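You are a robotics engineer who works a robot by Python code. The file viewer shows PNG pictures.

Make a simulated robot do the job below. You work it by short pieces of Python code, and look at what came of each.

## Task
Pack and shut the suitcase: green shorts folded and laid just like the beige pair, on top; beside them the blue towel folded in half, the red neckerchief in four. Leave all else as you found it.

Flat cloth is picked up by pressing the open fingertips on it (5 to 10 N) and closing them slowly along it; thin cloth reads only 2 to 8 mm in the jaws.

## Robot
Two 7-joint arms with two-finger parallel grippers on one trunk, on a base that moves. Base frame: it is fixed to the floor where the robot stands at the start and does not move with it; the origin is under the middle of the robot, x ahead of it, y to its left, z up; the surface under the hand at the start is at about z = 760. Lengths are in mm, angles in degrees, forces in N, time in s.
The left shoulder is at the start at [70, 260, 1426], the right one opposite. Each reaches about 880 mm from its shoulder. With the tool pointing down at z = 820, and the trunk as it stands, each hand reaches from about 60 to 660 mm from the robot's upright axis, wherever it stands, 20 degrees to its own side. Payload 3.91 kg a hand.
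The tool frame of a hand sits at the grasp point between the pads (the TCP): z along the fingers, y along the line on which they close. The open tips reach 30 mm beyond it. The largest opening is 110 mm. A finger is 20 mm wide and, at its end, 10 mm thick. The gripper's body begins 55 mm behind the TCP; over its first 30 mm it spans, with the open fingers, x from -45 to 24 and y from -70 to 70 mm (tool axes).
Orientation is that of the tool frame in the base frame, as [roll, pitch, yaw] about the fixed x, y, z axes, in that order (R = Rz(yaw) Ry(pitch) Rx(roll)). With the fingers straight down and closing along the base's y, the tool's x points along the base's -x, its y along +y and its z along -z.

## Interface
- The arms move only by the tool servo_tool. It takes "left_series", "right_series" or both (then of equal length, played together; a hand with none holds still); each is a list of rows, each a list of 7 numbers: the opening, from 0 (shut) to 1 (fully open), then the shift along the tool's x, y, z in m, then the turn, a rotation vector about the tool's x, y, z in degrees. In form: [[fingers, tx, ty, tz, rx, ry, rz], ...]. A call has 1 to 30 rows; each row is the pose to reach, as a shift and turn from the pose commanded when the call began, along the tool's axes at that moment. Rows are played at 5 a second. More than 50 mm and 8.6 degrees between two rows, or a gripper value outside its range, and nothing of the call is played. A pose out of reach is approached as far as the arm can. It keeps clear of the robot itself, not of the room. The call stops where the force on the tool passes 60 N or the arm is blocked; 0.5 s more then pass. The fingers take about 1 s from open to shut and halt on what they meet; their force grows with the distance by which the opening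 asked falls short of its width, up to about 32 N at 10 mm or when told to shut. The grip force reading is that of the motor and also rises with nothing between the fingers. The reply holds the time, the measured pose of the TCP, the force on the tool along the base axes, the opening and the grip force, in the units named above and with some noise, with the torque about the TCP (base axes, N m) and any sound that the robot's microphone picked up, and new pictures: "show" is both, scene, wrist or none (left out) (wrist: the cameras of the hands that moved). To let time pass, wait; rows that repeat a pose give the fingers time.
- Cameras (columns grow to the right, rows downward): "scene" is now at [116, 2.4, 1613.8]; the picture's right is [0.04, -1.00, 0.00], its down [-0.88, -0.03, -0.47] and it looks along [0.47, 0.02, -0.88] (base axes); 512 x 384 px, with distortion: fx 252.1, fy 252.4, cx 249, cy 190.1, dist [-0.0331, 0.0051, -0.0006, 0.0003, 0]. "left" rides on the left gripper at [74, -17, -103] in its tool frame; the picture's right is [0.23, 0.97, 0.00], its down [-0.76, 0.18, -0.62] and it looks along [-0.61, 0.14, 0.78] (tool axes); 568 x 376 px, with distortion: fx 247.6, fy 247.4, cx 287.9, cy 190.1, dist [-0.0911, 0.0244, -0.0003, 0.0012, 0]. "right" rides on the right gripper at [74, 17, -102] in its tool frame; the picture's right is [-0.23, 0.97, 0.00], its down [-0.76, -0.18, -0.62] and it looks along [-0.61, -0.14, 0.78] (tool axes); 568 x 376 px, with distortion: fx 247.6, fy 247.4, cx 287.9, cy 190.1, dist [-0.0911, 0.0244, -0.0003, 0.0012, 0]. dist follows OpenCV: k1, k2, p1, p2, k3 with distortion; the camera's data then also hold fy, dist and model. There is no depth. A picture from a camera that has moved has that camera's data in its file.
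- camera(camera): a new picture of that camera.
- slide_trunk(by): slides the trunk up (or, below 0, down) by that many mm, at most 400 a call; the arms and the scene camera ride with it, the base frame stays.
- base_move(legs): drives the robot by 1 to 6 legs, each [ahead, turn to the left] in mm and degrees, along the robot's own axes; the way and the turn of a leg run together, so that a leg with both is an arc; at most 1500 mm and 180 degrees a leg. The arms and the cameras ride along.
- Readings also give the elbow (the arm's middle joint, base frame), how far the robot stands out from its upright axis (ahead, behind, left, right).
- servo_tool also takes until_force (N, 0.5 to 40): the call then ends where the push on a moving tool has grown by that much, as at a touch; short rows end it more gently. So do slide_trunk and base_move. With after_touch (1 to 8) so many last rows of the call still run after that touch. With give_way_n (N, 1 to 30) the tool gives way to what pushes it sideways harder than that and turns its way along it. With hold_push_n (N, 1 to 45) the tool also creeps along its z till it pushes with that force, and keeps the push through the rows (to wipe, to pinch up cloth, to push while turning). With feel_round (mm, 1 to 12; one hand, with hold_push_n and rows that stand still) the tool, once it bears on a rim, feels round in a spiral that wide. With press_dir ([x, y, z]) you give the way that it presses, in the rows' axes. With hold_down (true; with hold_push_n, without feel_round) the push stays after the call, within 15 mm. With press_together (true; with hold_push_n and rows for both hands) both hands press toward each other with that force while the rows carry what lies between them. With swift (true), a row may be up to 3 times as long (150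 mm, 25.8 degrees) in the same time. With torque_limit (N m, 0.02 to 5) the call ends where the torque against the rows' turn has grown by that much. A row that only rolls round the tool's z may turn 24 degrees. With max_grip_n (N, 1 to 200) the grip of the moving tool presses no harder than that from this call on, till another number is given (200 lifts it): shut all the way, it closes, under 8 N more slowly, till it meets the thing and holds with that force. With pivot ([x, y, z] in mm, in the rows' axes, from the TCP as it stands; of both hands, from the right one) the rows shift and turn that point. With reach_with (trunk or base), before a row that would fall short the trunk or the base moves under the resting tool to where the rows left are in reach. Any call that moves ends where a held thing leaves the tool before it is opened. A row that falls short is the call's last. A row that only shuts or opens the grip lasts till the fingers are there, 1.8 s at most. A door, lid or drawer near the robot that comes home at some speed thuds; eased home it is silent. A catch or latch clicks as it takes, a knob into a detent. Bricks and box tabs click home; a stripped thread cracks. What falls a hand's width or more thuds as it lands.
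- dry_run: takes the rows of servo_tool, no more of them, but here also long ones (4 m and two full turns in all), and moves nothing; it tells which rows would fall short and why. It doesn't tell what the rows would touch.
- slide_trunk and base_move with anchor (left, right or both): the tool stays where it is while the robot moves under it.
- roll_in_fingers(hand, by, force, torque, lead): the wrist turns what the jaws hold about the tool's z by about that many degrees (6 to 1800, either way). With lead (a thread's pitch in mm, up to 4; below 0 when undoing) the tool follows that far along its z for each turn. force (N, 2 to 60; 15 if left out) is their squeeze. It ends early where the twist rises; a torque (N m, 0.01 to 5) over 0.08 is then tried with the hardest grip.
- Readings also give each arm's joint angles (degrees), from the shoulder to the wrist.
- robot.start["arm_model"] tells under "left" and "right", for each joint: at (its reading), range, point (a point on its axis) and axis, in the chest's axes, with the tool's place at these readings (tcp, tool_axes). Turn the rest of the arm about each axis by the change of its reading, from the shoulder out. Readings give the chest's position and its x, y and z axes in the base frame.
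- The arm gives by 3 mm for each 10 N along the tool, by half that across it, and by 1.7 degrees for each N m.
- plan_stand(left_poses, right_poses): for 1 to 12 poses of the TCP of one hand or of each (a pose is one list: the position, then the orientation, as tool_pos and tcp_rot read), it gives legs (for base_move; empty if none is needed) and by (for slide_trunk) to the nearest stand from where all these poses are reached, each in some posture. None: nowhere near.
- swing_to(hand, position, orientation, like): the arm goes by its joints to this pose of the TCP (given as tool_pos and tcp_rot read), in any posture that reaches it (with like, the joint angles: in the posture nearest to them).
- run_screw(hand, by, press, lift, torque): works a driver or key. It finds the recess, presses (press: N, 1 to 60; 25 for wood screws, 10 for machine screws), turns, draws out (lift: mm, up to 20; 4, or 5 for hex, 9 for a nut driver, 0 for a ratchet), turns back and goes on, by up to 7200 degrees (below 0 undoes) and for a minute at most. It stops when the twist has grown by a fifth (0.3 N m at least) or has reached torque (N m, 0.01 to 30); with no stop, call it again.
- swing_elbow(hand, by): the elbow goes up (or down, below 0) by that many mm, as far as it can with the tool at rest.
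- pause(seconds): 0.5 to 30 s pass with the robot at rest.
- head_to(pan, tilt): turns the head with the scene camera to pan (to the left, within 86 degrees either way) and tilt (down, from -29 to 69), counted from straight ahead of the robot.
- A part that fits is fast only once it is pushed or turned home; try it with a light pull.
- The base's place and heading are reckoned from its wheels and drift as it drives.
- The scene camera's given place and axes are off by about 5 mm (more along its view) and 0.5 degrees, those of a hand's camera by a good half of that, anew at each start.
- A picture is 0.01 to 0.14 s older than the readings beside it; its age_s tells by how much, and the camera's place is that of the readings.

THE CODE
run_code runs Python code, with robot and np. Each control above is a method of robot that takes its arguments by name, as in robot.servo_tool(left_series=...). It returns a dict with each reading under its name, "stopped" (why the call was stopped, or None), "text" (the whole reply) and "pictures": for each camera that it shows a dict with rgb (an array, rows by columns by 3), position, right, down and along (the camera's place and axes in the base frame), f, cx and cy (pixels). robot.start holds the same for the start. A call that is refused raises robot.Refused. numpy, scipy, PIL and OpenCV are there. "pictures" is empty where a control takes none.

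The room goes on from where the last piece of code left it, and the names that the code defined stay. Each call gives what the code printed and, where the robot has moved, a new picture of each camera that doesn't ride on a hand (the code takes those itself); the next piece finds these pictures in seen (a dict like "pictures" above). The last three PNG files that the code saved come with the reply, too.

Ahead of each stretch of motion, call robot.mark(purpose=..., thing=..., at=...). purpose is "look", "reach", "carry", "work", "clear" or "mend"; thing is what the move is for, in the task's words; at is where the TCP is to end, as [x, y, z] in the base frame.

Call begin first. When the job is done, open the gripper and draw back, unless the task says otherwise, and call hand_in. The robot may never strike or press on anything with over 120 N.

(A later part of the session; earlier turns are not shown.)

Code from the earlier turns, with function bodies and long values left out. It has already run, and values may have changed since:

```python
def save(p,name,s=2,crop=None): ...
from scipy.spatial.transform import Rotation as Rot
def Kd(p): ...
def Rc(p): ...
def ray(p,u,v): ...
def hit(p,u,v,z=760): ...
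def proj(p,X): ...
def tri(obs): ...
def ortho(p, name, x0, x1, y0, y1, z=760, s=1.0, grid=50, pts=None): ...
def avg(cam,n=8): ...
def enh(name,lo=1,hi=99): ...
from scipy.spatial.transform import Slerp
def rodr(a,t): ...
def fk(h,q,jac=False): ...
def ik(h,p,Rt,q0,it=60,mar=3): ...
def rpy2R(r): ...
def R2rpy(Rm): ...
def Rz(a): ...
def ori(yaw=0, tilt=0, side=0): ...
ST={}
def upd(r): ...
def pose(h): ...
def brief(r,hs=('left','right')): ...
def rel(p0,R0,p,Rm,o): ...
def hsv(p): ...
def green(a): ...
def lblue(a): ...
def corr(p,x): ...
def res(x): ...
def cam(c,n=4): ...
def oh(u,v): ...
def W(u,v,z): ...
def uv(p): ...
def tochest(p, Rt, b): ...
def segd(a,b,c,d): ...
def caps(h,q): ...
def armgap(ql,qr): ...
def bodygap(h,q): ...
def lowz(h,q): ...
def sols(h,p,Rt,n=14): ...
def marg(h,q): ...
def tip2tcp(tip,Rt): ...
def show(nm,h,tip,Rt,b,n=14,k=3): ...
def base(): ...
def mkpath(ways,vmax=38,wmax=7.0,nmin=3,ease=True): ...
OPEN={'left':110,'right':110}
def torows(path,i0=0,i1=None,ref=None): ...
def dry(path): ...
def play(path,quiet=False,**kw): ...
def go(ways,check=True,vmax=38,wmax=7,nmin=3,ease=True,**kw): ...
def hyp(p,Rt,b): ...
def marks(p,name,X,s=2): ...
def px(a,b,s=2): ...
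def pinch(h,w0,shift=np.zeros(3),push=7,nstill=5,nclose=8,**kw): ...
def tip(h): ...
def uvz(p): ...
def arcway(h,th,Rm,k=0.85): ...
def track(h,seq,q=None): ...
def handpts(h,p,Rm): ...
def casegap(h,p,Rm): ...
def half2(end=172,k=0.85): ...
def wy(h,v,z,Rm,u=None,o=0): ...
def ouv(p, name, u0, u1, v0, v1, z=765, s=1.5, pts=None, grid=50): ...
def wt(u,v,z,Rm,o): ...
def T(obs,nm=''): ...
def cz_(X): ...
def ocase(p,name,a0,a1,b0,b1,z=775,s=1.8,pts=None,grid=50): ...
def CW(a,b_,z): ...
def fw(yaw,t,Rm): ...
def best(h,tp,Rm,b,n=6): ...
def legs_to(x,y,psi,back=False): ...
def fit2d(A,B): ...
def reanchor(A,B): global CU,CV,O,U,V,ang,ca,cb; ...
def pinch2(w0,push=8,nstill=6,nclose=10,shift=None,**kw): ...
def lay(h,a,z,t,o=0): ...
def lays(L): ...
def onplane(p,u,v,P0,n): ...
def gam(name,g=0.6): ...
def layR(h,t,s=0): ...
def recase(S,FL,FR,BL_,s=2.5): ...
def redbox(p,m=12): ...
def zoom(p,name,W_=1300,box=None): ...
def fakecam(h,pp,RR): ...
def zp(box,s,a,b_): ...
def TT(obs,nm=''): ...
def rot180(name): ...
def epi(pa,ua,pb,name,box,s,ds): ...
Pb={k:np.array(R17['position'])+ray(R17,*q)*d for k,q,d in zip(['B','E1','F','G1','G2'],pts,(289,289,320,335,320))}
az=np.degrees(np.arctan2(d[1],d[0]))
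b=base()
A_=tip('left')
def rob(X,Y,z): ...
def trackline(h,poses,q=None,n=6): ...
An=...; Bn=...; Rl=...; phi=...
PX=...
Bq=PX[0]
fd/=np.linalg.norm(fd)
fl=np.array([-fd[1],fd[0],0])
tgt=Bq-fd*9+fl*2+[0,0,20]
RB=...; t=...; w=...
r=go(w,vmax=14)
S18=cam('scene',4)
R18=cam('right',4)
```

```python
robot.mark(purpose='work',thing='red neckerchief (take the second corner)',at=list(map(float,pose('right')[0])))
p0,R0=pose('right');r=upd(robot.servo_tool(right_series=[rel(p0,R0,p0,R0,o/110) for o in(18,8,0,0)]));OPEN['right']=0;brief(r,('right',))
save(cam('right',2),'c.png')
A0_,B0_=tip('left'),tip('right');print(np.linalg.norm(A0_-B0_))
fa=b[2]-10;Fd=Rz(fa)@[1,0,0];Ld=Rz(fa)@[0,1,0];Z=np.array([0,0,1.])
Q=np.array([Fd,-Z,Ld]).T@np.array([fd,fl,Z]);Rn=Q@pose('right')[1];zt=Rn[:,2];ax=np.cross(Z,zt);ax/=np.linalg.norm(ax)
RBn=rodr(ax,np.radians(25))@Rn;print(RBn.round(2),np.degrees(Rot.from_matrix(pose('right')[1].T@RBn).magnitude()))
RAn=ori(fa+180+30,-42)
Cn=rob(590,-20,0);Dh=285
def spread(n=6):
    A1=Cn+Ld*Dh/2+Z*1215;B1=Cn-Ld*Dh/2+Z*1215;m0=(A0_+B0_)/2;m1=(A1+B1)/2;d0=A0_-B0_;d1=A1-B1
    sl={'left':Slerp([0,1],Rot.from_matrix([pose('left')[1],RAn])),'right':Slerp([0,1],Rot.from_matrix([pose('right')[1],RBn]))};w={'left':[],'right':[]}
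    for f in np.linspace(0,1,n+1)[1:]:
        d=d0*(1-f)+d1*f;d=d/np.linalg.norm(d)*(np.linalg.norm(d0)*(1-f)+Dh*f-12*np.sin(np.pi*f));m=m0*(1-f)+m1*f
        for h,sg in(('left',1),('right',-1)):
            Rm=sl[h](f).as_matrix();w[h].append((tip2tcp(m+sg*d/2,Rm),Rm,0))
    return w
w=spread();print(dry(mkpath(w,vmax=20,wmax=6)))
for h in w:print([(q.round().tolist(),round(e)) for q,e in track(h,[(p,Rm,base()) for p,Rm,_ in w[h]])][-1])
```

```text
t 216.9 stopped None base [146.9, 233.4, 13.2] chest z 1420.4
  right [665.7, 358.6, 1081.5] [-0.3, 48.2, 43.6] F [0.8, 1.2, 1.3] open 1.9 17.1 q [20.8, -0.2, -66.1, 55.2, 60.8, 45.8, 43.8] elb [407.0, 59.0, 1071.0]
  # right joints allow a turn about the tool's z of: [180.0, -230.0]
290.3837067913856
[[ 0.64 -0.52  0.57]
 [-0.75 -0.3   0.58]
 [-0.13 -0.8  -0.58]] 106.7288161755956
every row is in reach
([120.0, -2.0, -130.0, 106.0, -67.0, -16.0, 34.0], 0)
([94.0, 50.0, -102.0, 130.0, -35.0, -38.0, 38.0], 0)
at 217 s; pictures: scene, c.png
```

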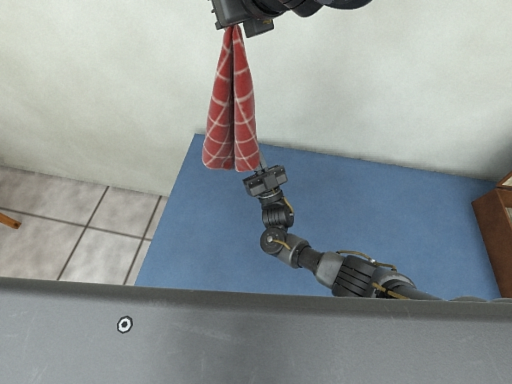

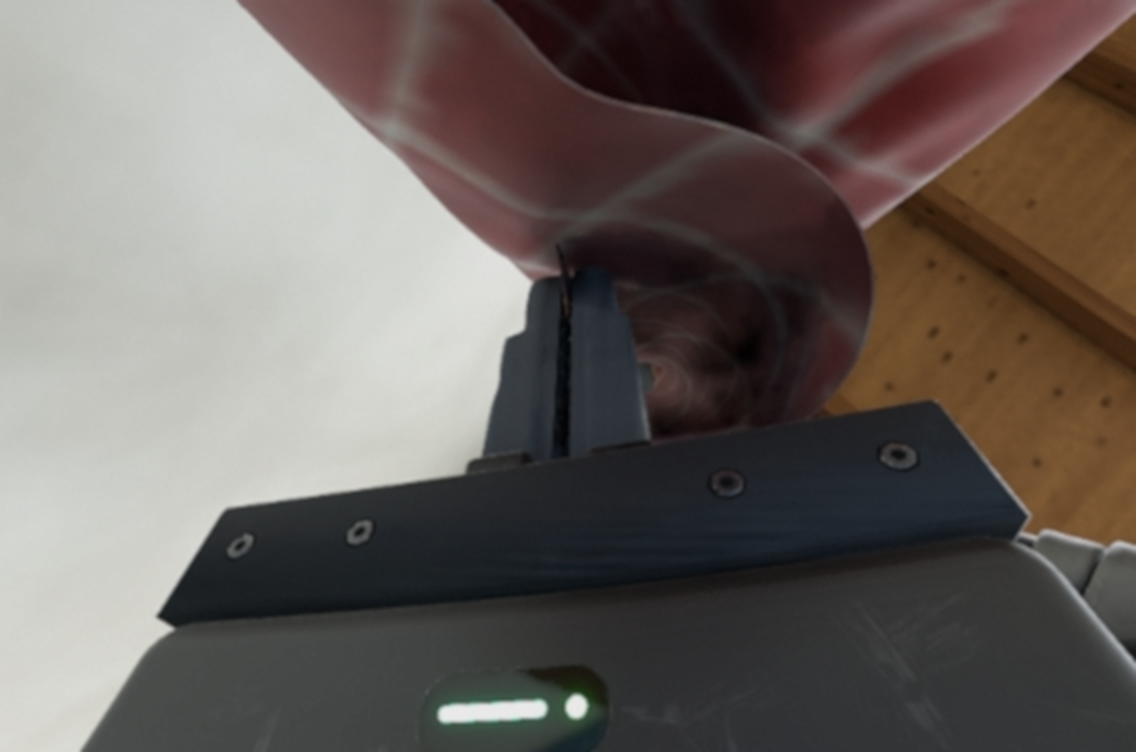

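```python
import inspect
print(ST.keys() if isinstance(ST,dict) else type(ST))
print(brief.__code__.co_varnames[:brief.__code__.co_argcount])
print(pose('left'),pose('right'),OPEN, base())
w=spread()
for h in w:
    print(h)
    for q in w[h]: print(np.round(q[0]), np.round(q[1][:,2],2), np.round(q[1][:,1],2), q[2])
p=cam('scene',4); save(p,'s.png',2.5)
```

```text
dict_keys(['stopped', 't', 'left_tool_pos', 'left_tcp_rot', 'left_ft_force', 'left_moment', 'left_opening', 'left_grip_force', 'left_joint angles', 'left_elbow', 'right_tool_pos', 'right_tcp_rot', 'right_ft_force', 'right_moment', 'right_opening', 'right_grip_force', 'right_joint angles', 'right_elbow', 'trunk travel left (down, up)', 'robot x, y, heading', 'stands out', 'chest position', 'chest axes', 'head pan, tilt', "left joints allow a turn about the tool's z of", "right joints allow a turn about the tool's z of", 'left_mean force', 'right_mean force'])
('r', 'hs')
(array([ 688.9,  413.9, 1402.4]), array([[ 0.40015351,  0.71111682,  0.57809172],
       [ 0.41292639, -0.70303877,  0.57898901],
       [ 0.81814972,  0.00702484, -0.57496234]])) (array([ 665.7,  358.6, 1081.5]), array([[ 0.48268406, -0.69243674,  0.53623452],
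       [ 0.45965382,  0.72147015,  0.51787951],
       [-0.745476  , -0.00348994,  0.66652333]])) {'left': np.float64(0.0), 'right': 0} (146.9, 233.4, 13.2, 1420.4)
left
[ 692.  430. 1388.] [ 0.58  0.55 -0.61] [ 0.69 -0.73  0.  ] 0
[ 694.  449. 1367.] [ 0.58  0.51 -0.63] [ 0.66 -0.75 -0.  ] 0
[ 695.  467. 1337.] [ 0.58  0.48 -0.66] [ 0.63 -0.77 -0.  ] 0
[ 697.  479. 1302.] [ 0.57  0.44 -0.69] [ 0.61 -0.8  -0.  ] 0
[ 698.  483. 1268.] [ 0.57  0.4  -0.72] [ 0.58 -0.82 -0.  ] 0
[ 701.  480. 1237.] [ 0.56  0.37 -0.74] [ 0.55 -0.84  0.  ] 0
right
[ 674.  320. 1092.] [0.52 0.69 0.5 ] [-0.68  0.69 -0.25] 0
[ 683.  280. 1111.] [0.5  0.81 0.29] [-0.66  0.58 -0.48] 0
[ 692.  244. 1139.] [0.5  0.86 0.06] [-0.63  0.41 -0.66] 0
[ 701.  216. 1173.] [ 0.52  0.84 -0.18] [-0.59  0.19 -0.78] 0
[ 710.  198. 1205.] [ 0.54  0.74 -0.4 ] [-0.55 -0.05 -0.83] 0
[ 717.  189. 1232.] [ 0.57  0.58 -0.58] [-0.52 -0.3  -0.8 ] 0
at 217 s; pictures: s.png
```

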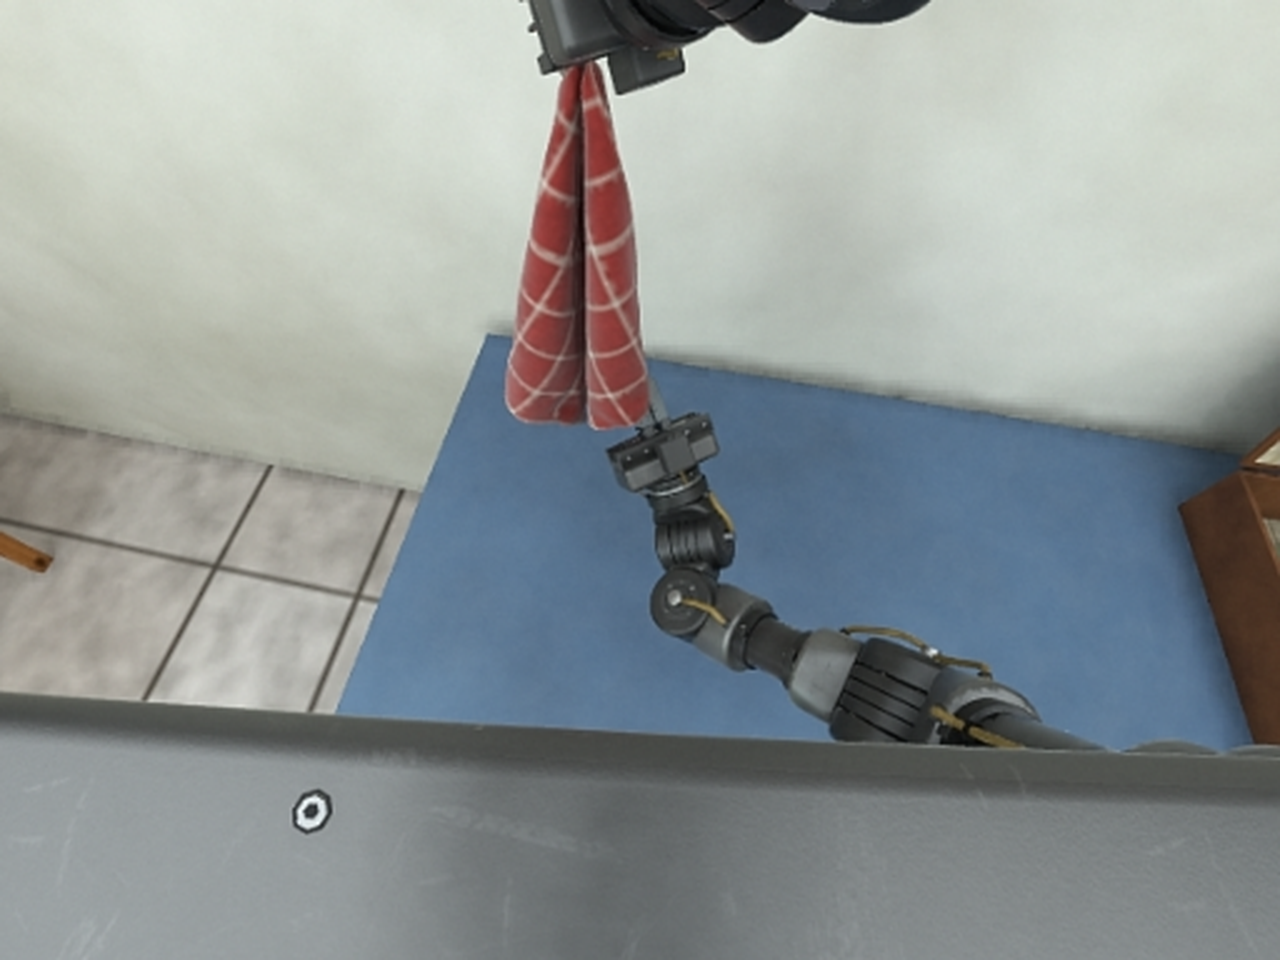

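```python
robot.mark(purpose="work",thing="red neckerchief",at=[float(x) for x in w['right'][-1][0]])
r=go(w,vmax=20,wmax=6)
print(brief(r) if r else None)
print(tip('left'),tip('right'),np.linalg.norm(tip('left')-tip('right')))
p=cam('scene',4); save(p,'s.png',2.5)
pl=cam('left',3); save(pl,'l.png',2)
pr=cam('right',3); save(pr,'r.png',2)
```

```text
t 221.8 stopped None base [146.9, 233.4, 13.2] chest z 1420.5
  left [701.2, 479.9, 1237.9] [-179.6, -41.8, 32.8] F [1.1, 0.5, 0.2] open 2.0 31.8 q [120.7, -2.6, -130.5, 105.0, -66.2, -14.9, 33.4] elb [487.0, 540.0, 1596.0]
  right [716.4, 188.4, 1232.1] [-125.9, 7.9, -49.8] F [0.2, 1.0, 1.0] open 1.9 17.1 q [91.5, 51.0, -98.5, 129.4, -37.2, -38.3, 36.9] elb [590.0, -210.0, 1423.0]
  # left joints allow a turn about the tool's z of: [210.0, -140.0]
  # right joints allow a turn about the tool's z of: [130.0, -210.0]
  rows 22 err {'left': [0.1, -0.0, 0.6], 'right': [-0.5, -0.5, -0.4]}
t 221.8 stopped None base [146.9, 233.4, 13.2] chest z 1420.5
  left [701.2, 479.9, 1237.9] [-179.6, -41.8, 32.8] F [1.1, 0.5, 0.2] open 2.0 31.8 q [120.7, -2.6, -130.5, 105.0, -66.2, -14.9, 33.4] elb [487.0, 540.0, 1596.0]
  right [716.4, 188.4, 1232.1] [-125.9, 7.9, -49.8] F [0.2, 1.0, 1.0] open 1.9 17.1 q [91.5, 51.0, -98.5, 129.4, -37.2, -38.3, 36.9] elb [590.0, -210.0, 1423.0]
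  # left joints allow a turn about the tool's z of: [210.0, -140.0]
  # right joints allow a turn about the tool's z of: [130.0, -210.0]
None
[ 717.89408426  490.90776581 1215.53626501] [ 733.40060328  205.93214216 1214.67577895] 285.3984909560667
at 224 s; pictures: scene, s.png, l.png, r.png
```

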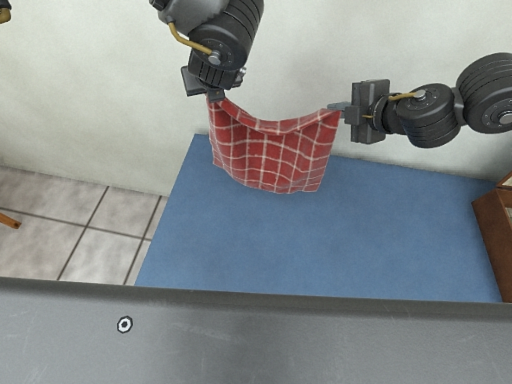

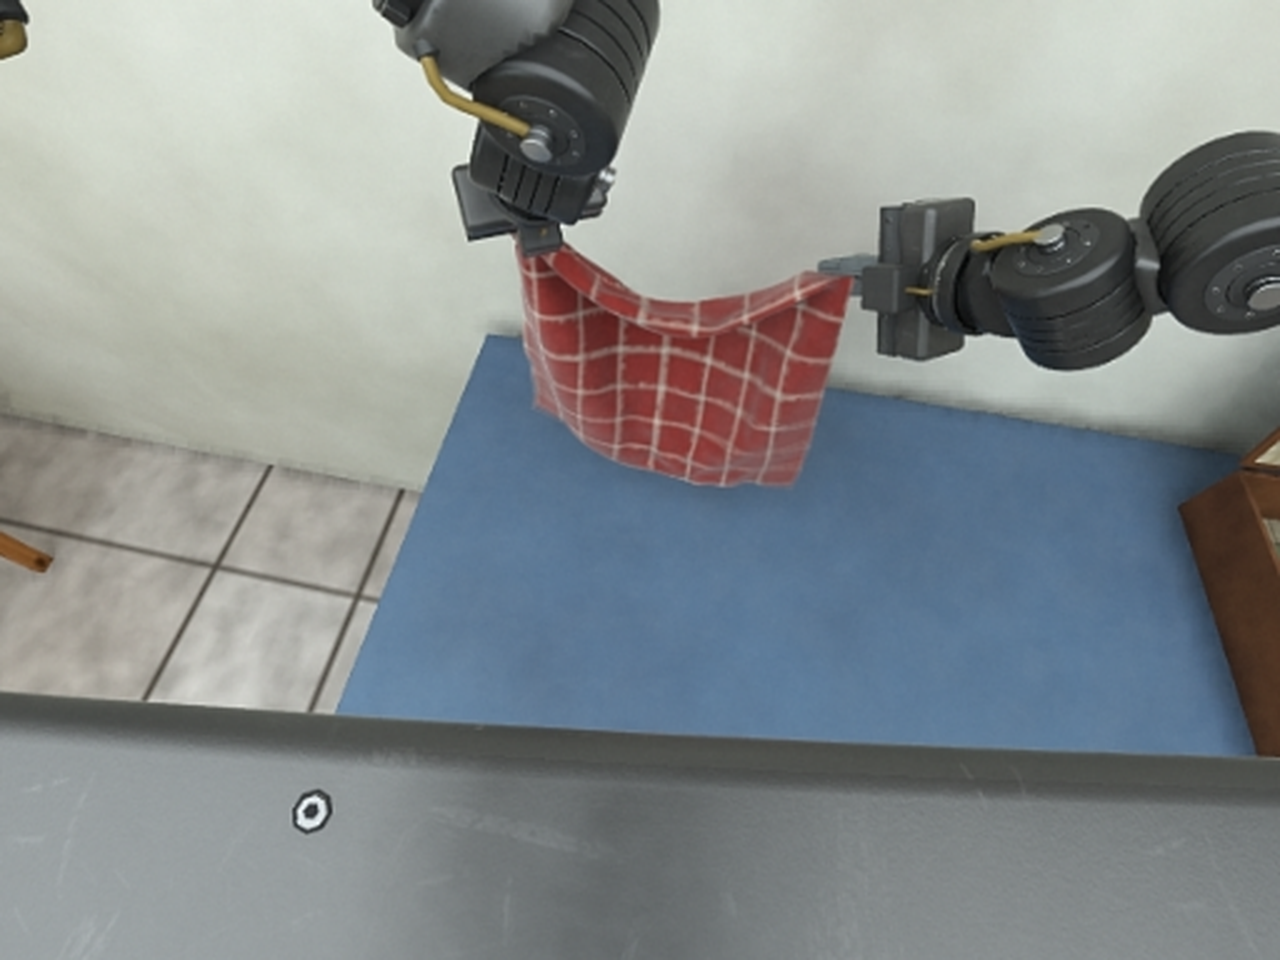

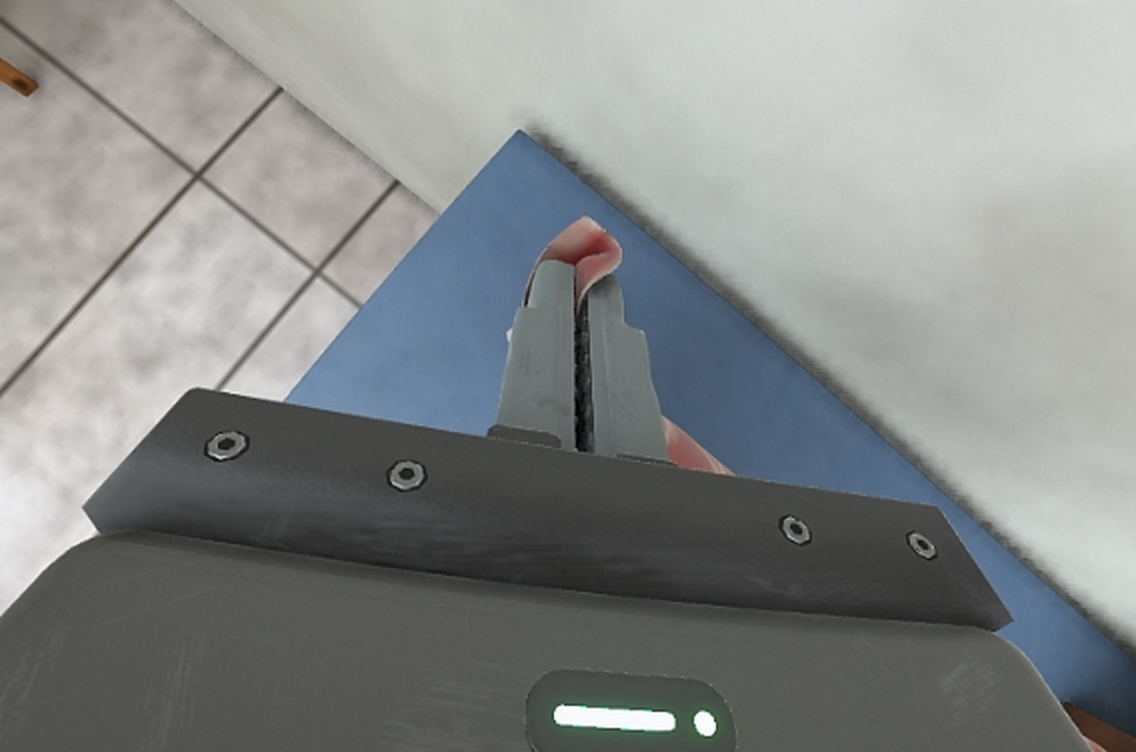

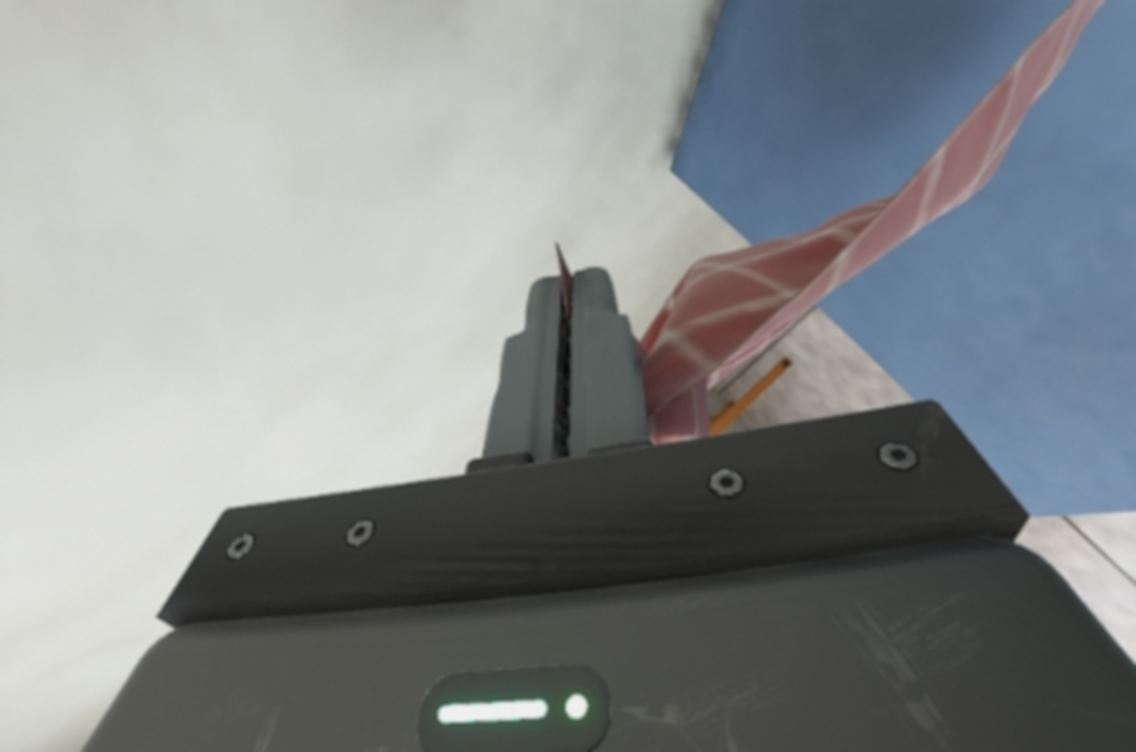

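```python
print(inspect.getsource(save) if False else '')
from PIL import Image
im=Image.fromarray(p['rgb'].astype(np.uint8)).crop((180,70,380,210)).resize((1400,980),Image.LANCZOS); im.save('z.png')
print(proj(p,tip('left')),proj(p,tip('right')),proj(p,pose('right')[0]))
im=Image.fromarray(pr['rgb'].astype(np.uint8)).crop((230,0,568,240)).resize((1352,960),Image.LANCZOS); im.save('r.png')
print(proj(pr,tip('left')))
```

```text
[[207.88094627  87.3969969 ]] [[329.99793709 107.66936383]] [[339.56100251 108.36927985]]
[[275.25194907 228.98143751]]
at 224 s; pictures: z.png, r.png
```

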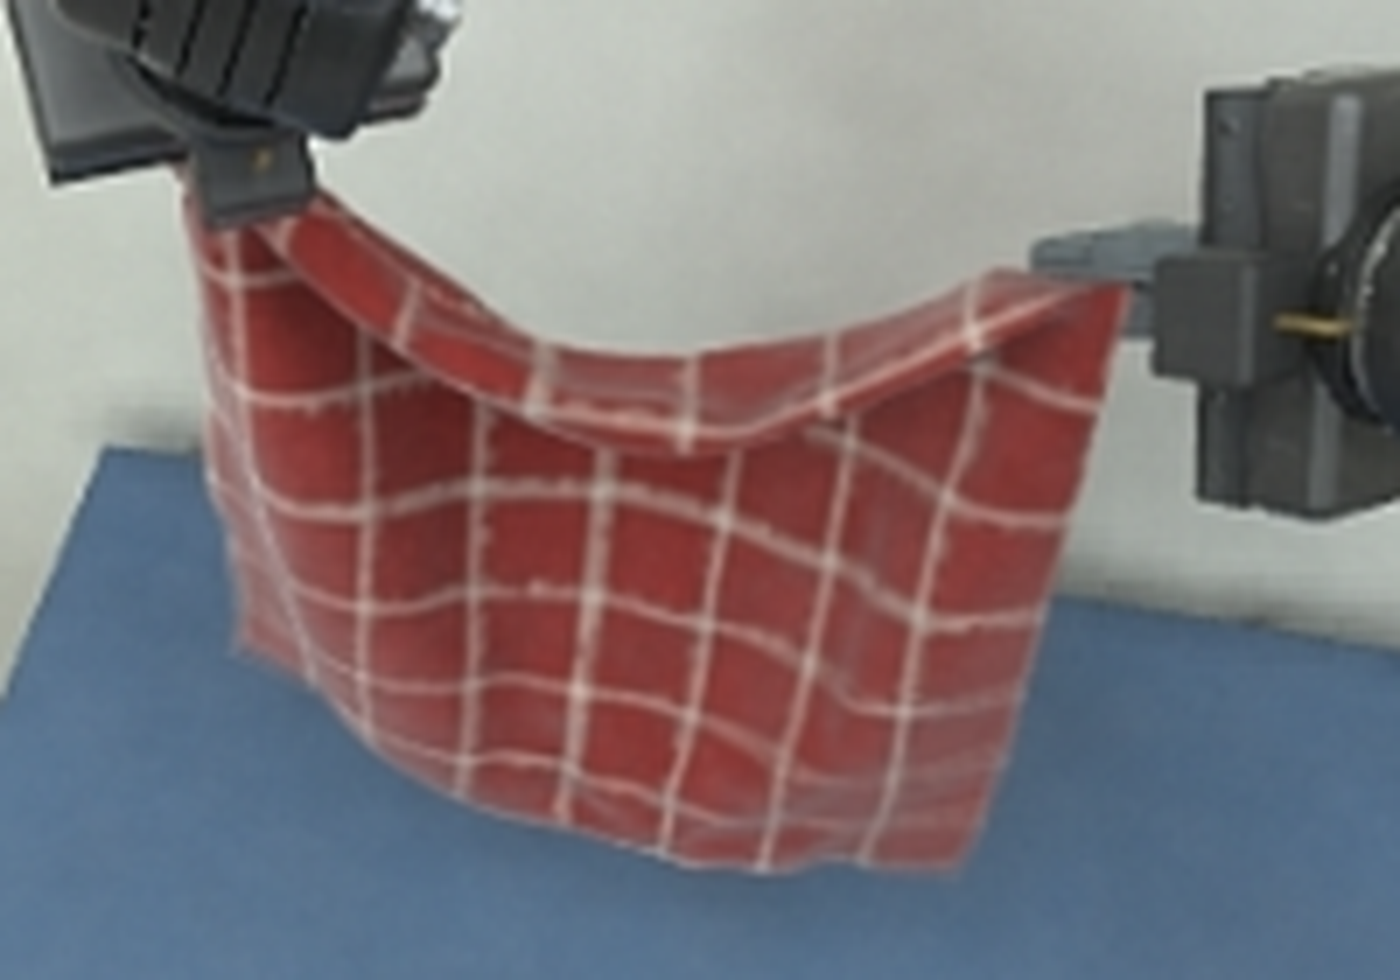

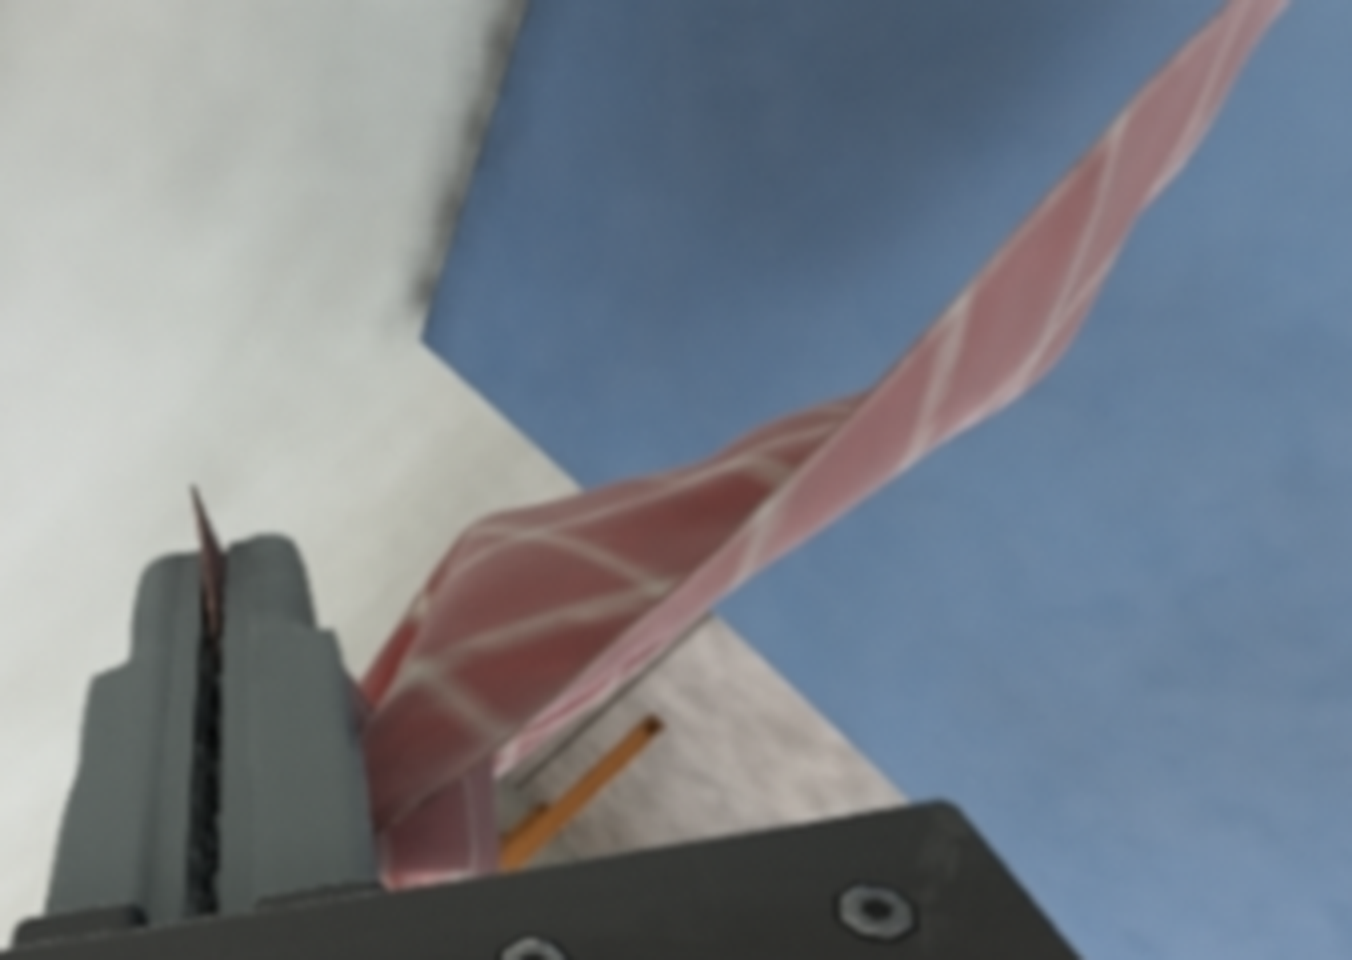

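```python
b=base()
tl,tr=tip('left'),tip('right')
print(uvz(tl),uvz(tr),Fd,Ld,fa)
RL=pose('left')[1]; RR=pose('right')[1]
Cn=(tl+tr)/2
def two(C,D,RL_,RR_,ol=0,orr=0):
    return {'left':[(tip2tcp(C+Ld*D/2,RL_),RL_,ol)],'right':[(tip2tcp(C-Ld*D/2,RR_),RR_,orr)]}
w=two(Cn,300,RAn,RBn)
robot.mark(purpose="work",thing="red neckerchief",at=[float(x) for x in w['right'][-1][0]])
r=go(w,vmax=8,wmax=6)
r=robot.slide_trunk(by=-100); upd(r); brief(r)
print(tip('left'),tip('right'),np.linalg.norm(tip('left')-tip('right')))
p=cam('scene',4); save(p,'s.png',2.5)
im=Image.fromarray(p['rgb'].astype(np.uint8)).crop((180,70,380,210)).resize((1400,980),Image.LANCZOS); im.save('z.png')
pr=cam('right',3); save(pr,'r.png',2)
```

```text
[ 211.8  588.9 1215.5] [ 200.7  303.7 1214.7] [0.99844076 0.0558215  0.        ] [-0.0558215   0.99844076  0.        ] 3.1999999999999993
t 224.4 stopped None base [146.9, 233.4, 13.2] chest z 1420.5
  left [700.1, 487.6, 1237.1] [179.5, -42.1, 33.5] F [1.2, 0.7, 0.3] open 2.0 32.0 q [120.6, -1.4, -130.8, 106.1, -65.8, -16.3, 33.6] elb [486.0, 548.0, 1596.0]
  right [717.1, 181.7, 1232.9] [-126.1, 7.5, -49.8] F [0.4, 0.9, 1.1] open 1.9 16.6 q [91.7, 52.0, -98.4, 129.6, -37.5, -37.7, 36.3] elb [586.0, -216.0, 1424.0]
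  # left joints allow a turn about the tool's z of: [210.0, -140.0]
  # right joints allow a turn about the tool's z of: [130.0, -200.0]
  rows 3 err {'left': [-0.4, 0.4, -0.3], 'right': [0.0, 0.6, 0.3]}
t 226.3 stopped None base [146.9, 233.4, 13.2] chest z 1321.5
  left [699.7, 487.2, 1138.3] [179.5, -42.2, 33.5] F [1.0, 0.7, 0.3] open 2.0 31.3 q [120.8, -1.7, -131.2, 106.0, -65.5, -16.2, 33.8] elb [486.0, 547.0, 1497.1]
  right [716.9, 181.6, 1134.3] [-126.0, 7.5, -49.8] F [0.7, 0.6, 0.6] open 1.9 16.5 q [92.4, 52.0, -99.4, 129.6, -36.7, -37.6, 36.2] elb [586.0, -216.0, 1327.0]
[ 716.64800336  498.10369158 1116.07670834] [ 733.95210706  199.02357151 1116.81729996] 299.581205522974
at 227 s; pictures: scene, s.png, z.png, r.png
```

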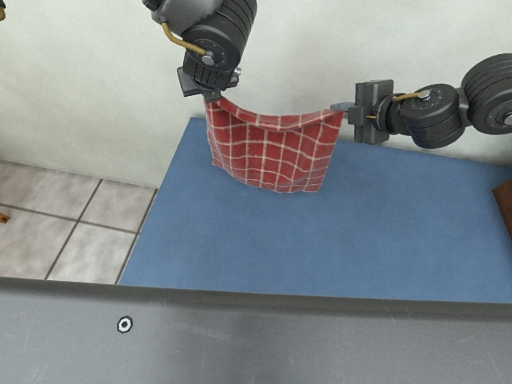

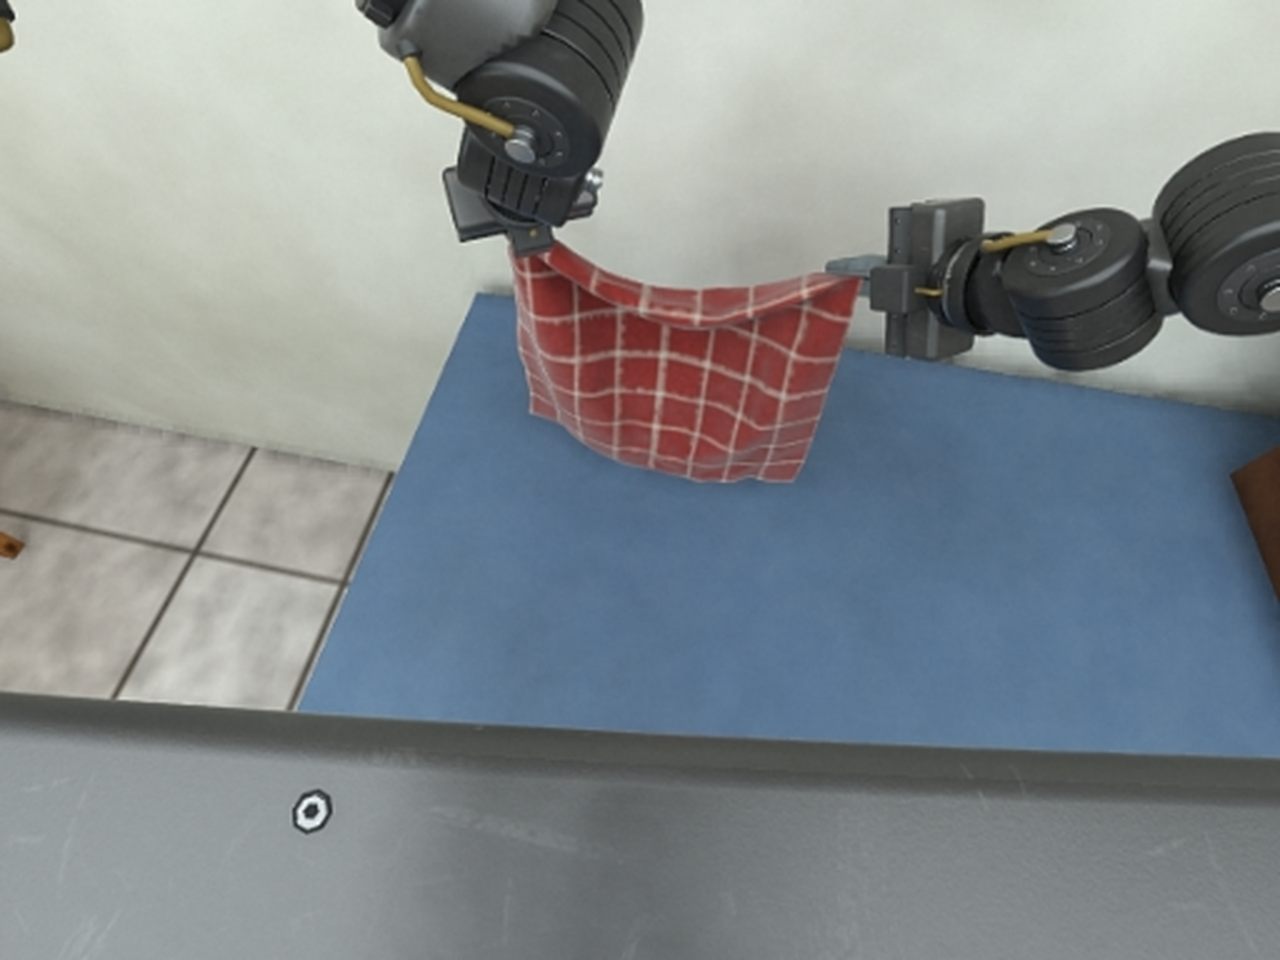

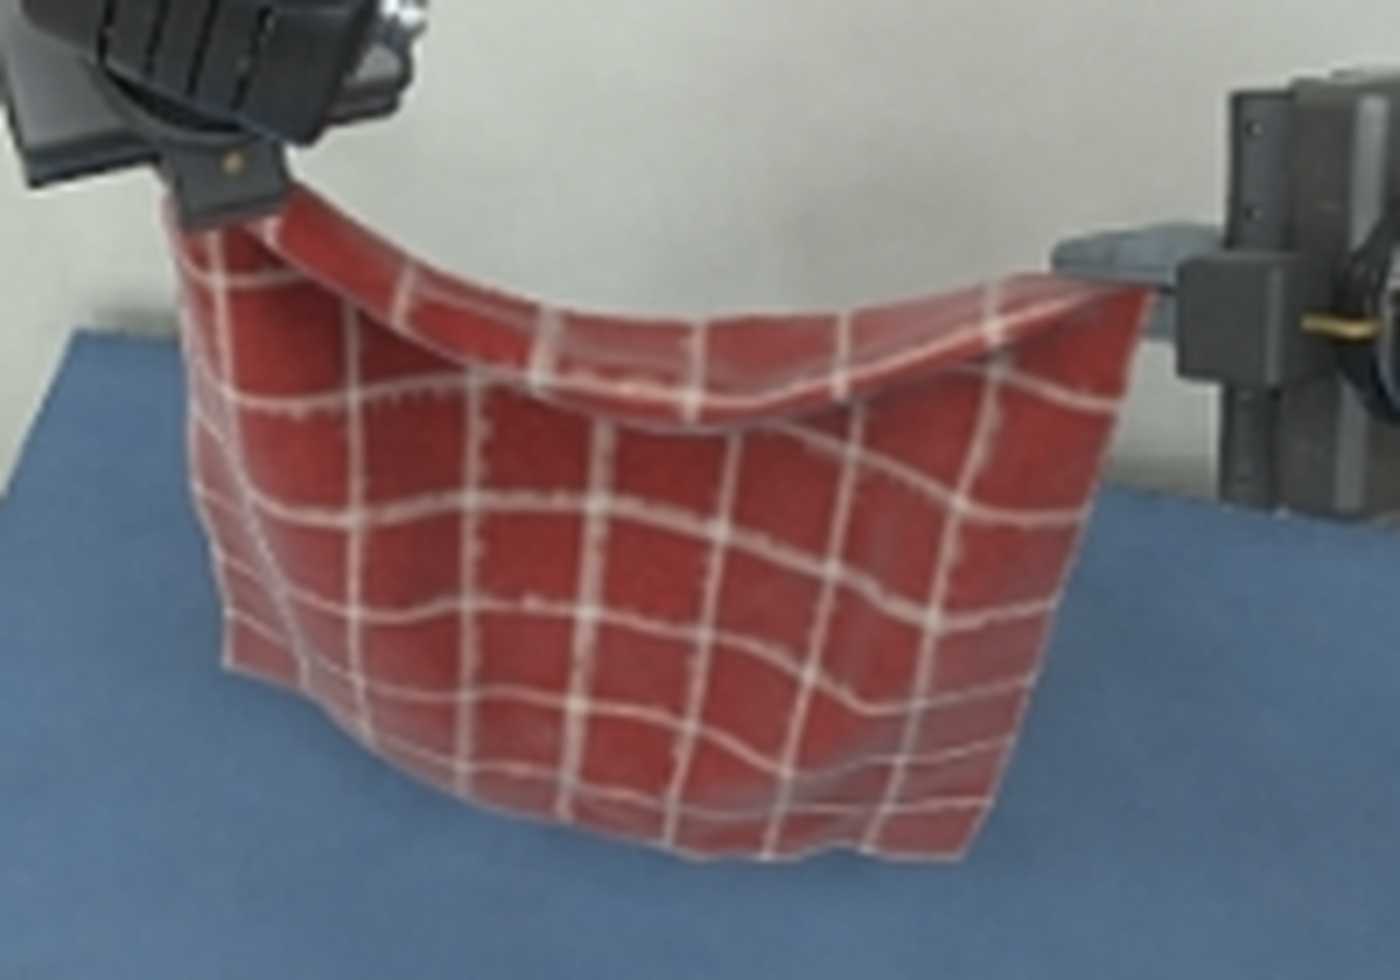

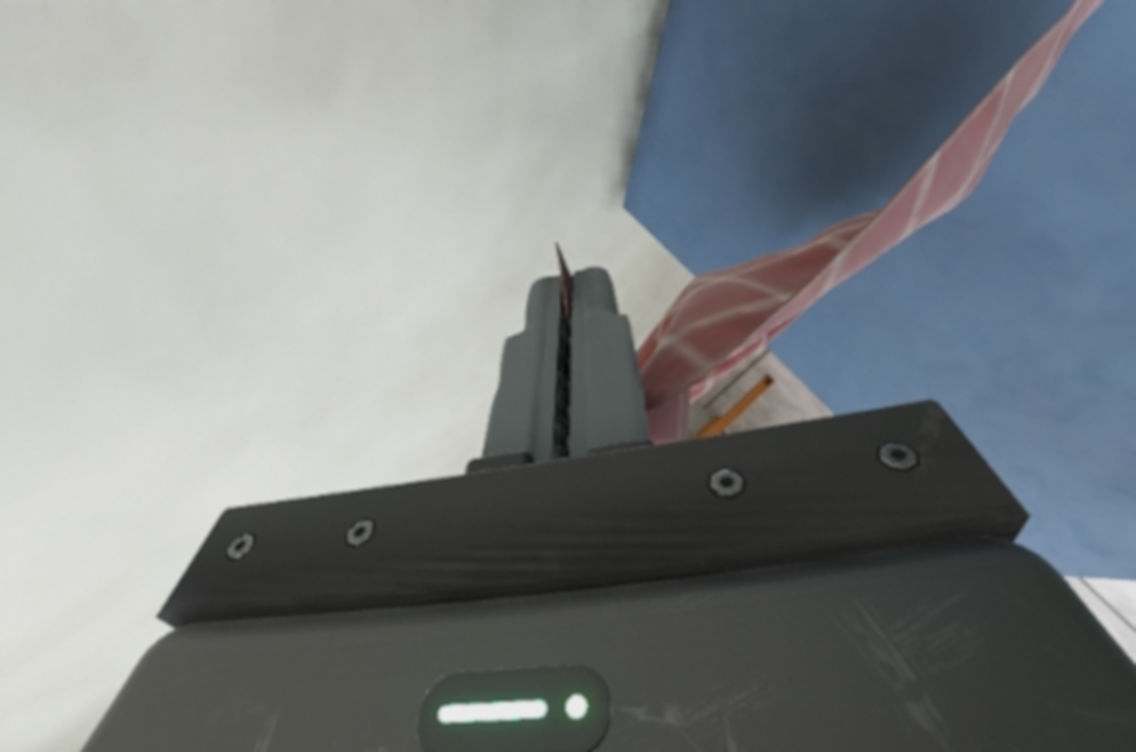

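```python
def sph(p,uvp,c,L):
    o=np.array(p['position'],float); d=np.array(ray(p,uvp)).reshape(-1)[-3:]; d=d/np.linalg.norm(d)
    B=d@(o-c); Cq=(o-c)@(o-c)-L*L; t=-B+np.sqrt(B*B-Cq); return o+t*d
import inspect
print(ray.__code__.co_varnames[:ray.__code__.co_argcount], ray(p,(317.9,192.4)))
def fl(X): return np.round([(X-Cn)@Fd,(X-Cn)@Ld,X[2]-760])
for L in (305,315,325):
    print(L,fl(sph(p,(317.9,192.4),pose('right')[0],L)),fl(sph(p,(212.6,165.3),tip('left'),L)))
print(fl(pose('right')[0]),fl(tip('right')),fl(tip('left')))
# width consistency
```

```text
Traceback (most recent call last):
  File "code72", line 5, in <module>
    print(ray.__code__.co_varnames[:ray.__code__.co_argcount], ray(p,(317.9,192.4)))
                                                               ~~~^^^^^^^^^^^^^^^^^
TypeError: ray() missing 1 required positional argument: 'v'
at 227 s; pictures: none, as the robot has not moved
```

```python
print(ray(p,317.9,192.4))
def sph(p,uvp,c,L):
    o=np.array(p['position'],float); d=np.array(ray(p,*uvp)).reshape(-1)[-3:]; d=d/np.linalg.norm(d)
    B=d@(o-c); Cq=(o-c)@(o-c)-L*L; t=-B+np.sqrt(B*B-Cq); return o+t*d
def fl(X): return np.round([(X-Cn)@Fd,(X-Cn)@Ld,X[2]-760])
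for L in (305,315,325):
    print(L,fl(sph(p,(317.9,192.4),pose('right')[0],L)),fl(sph(p,(212.6,165.3),tip('left'),L)))
print(fl(pose('right')[0]),fl(tip('right')),fl(tip('left')))
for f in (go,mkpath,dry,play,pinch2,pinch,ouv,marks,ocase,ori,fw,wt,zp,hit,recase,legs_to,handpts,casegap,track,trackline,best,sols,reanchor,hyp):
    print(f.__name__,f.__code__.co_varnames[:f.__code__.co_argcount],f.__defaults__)
```

```text
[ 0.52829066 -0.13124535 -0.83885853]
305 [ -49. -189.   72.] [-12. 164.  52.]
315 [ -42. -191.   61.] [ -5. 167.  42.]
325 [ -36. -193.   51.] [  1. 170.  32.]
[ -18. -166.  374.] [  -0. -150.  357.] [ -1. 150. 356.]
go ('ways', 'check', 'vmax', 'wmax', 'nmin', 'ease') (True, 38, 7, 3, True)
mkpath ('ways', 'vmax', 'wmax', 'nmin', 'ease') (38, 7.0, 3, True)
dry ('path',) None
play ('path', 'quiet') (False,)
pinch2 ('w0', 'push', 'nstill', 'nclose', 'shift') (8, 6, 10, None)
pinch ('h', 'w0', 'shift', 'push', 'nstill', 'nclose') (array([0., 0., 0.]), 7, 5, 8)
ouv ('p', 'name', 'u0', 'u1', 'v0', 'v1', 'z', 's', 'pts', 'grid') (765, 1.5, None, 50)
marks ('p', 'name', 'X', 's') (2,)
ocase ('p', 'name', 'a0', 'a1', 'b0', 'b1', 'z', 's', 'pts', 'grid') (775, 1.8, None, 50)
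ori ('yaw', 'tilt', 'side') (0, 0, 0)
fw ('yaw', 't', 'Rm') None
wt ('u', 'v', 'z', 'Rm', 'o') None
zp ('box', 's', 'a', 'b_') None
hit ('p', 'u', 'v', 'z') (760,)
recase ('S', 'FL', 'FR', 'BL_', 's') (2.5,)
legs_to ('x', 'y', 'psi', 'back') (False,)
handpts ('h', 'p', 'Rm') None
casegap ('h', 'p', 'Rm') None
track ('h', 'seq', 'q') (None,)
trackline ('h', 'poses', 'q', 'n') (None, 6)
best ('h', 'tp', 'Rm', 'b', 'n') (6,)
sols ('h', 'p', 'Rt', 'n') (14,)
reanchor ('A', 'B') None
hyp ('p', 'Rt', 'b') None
at 227 s; pictures: none, as the robot has not moved
```

```python
p=cam('scene',8); pr=cam('right',8)
im=Image.fromarray(p['rgb'].astype(np.uint8)).crop((280,90,370,200)).resize((900,1100),Image.BICUBIC); im.save('z.png')
im=Image.fromarray(pr['rgb'].astype(np.uint8)).crop((268,0,568,240)).resize((1200,960),Image.BICUBIC); im.save('r.png')
print(proj(p,tip('left')),proj(p,tip('right')),proj(p,pose('right')[0]))
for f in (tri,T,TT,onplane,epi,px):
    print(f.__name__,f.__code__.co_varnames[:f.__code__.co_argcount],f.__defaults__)
print(fl(np.array(pr['position'])))
```

```text
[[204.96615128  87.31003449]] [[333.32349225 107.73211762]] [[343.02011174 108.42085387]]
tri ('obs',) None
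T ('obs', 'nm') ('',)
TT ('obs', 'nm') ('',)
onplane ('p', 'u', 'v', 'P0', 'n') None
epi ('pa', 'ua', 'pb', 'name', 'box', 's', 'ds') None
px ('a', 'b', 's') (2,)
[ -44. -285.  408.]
at 227 s; pictures: z.png, r.png
```

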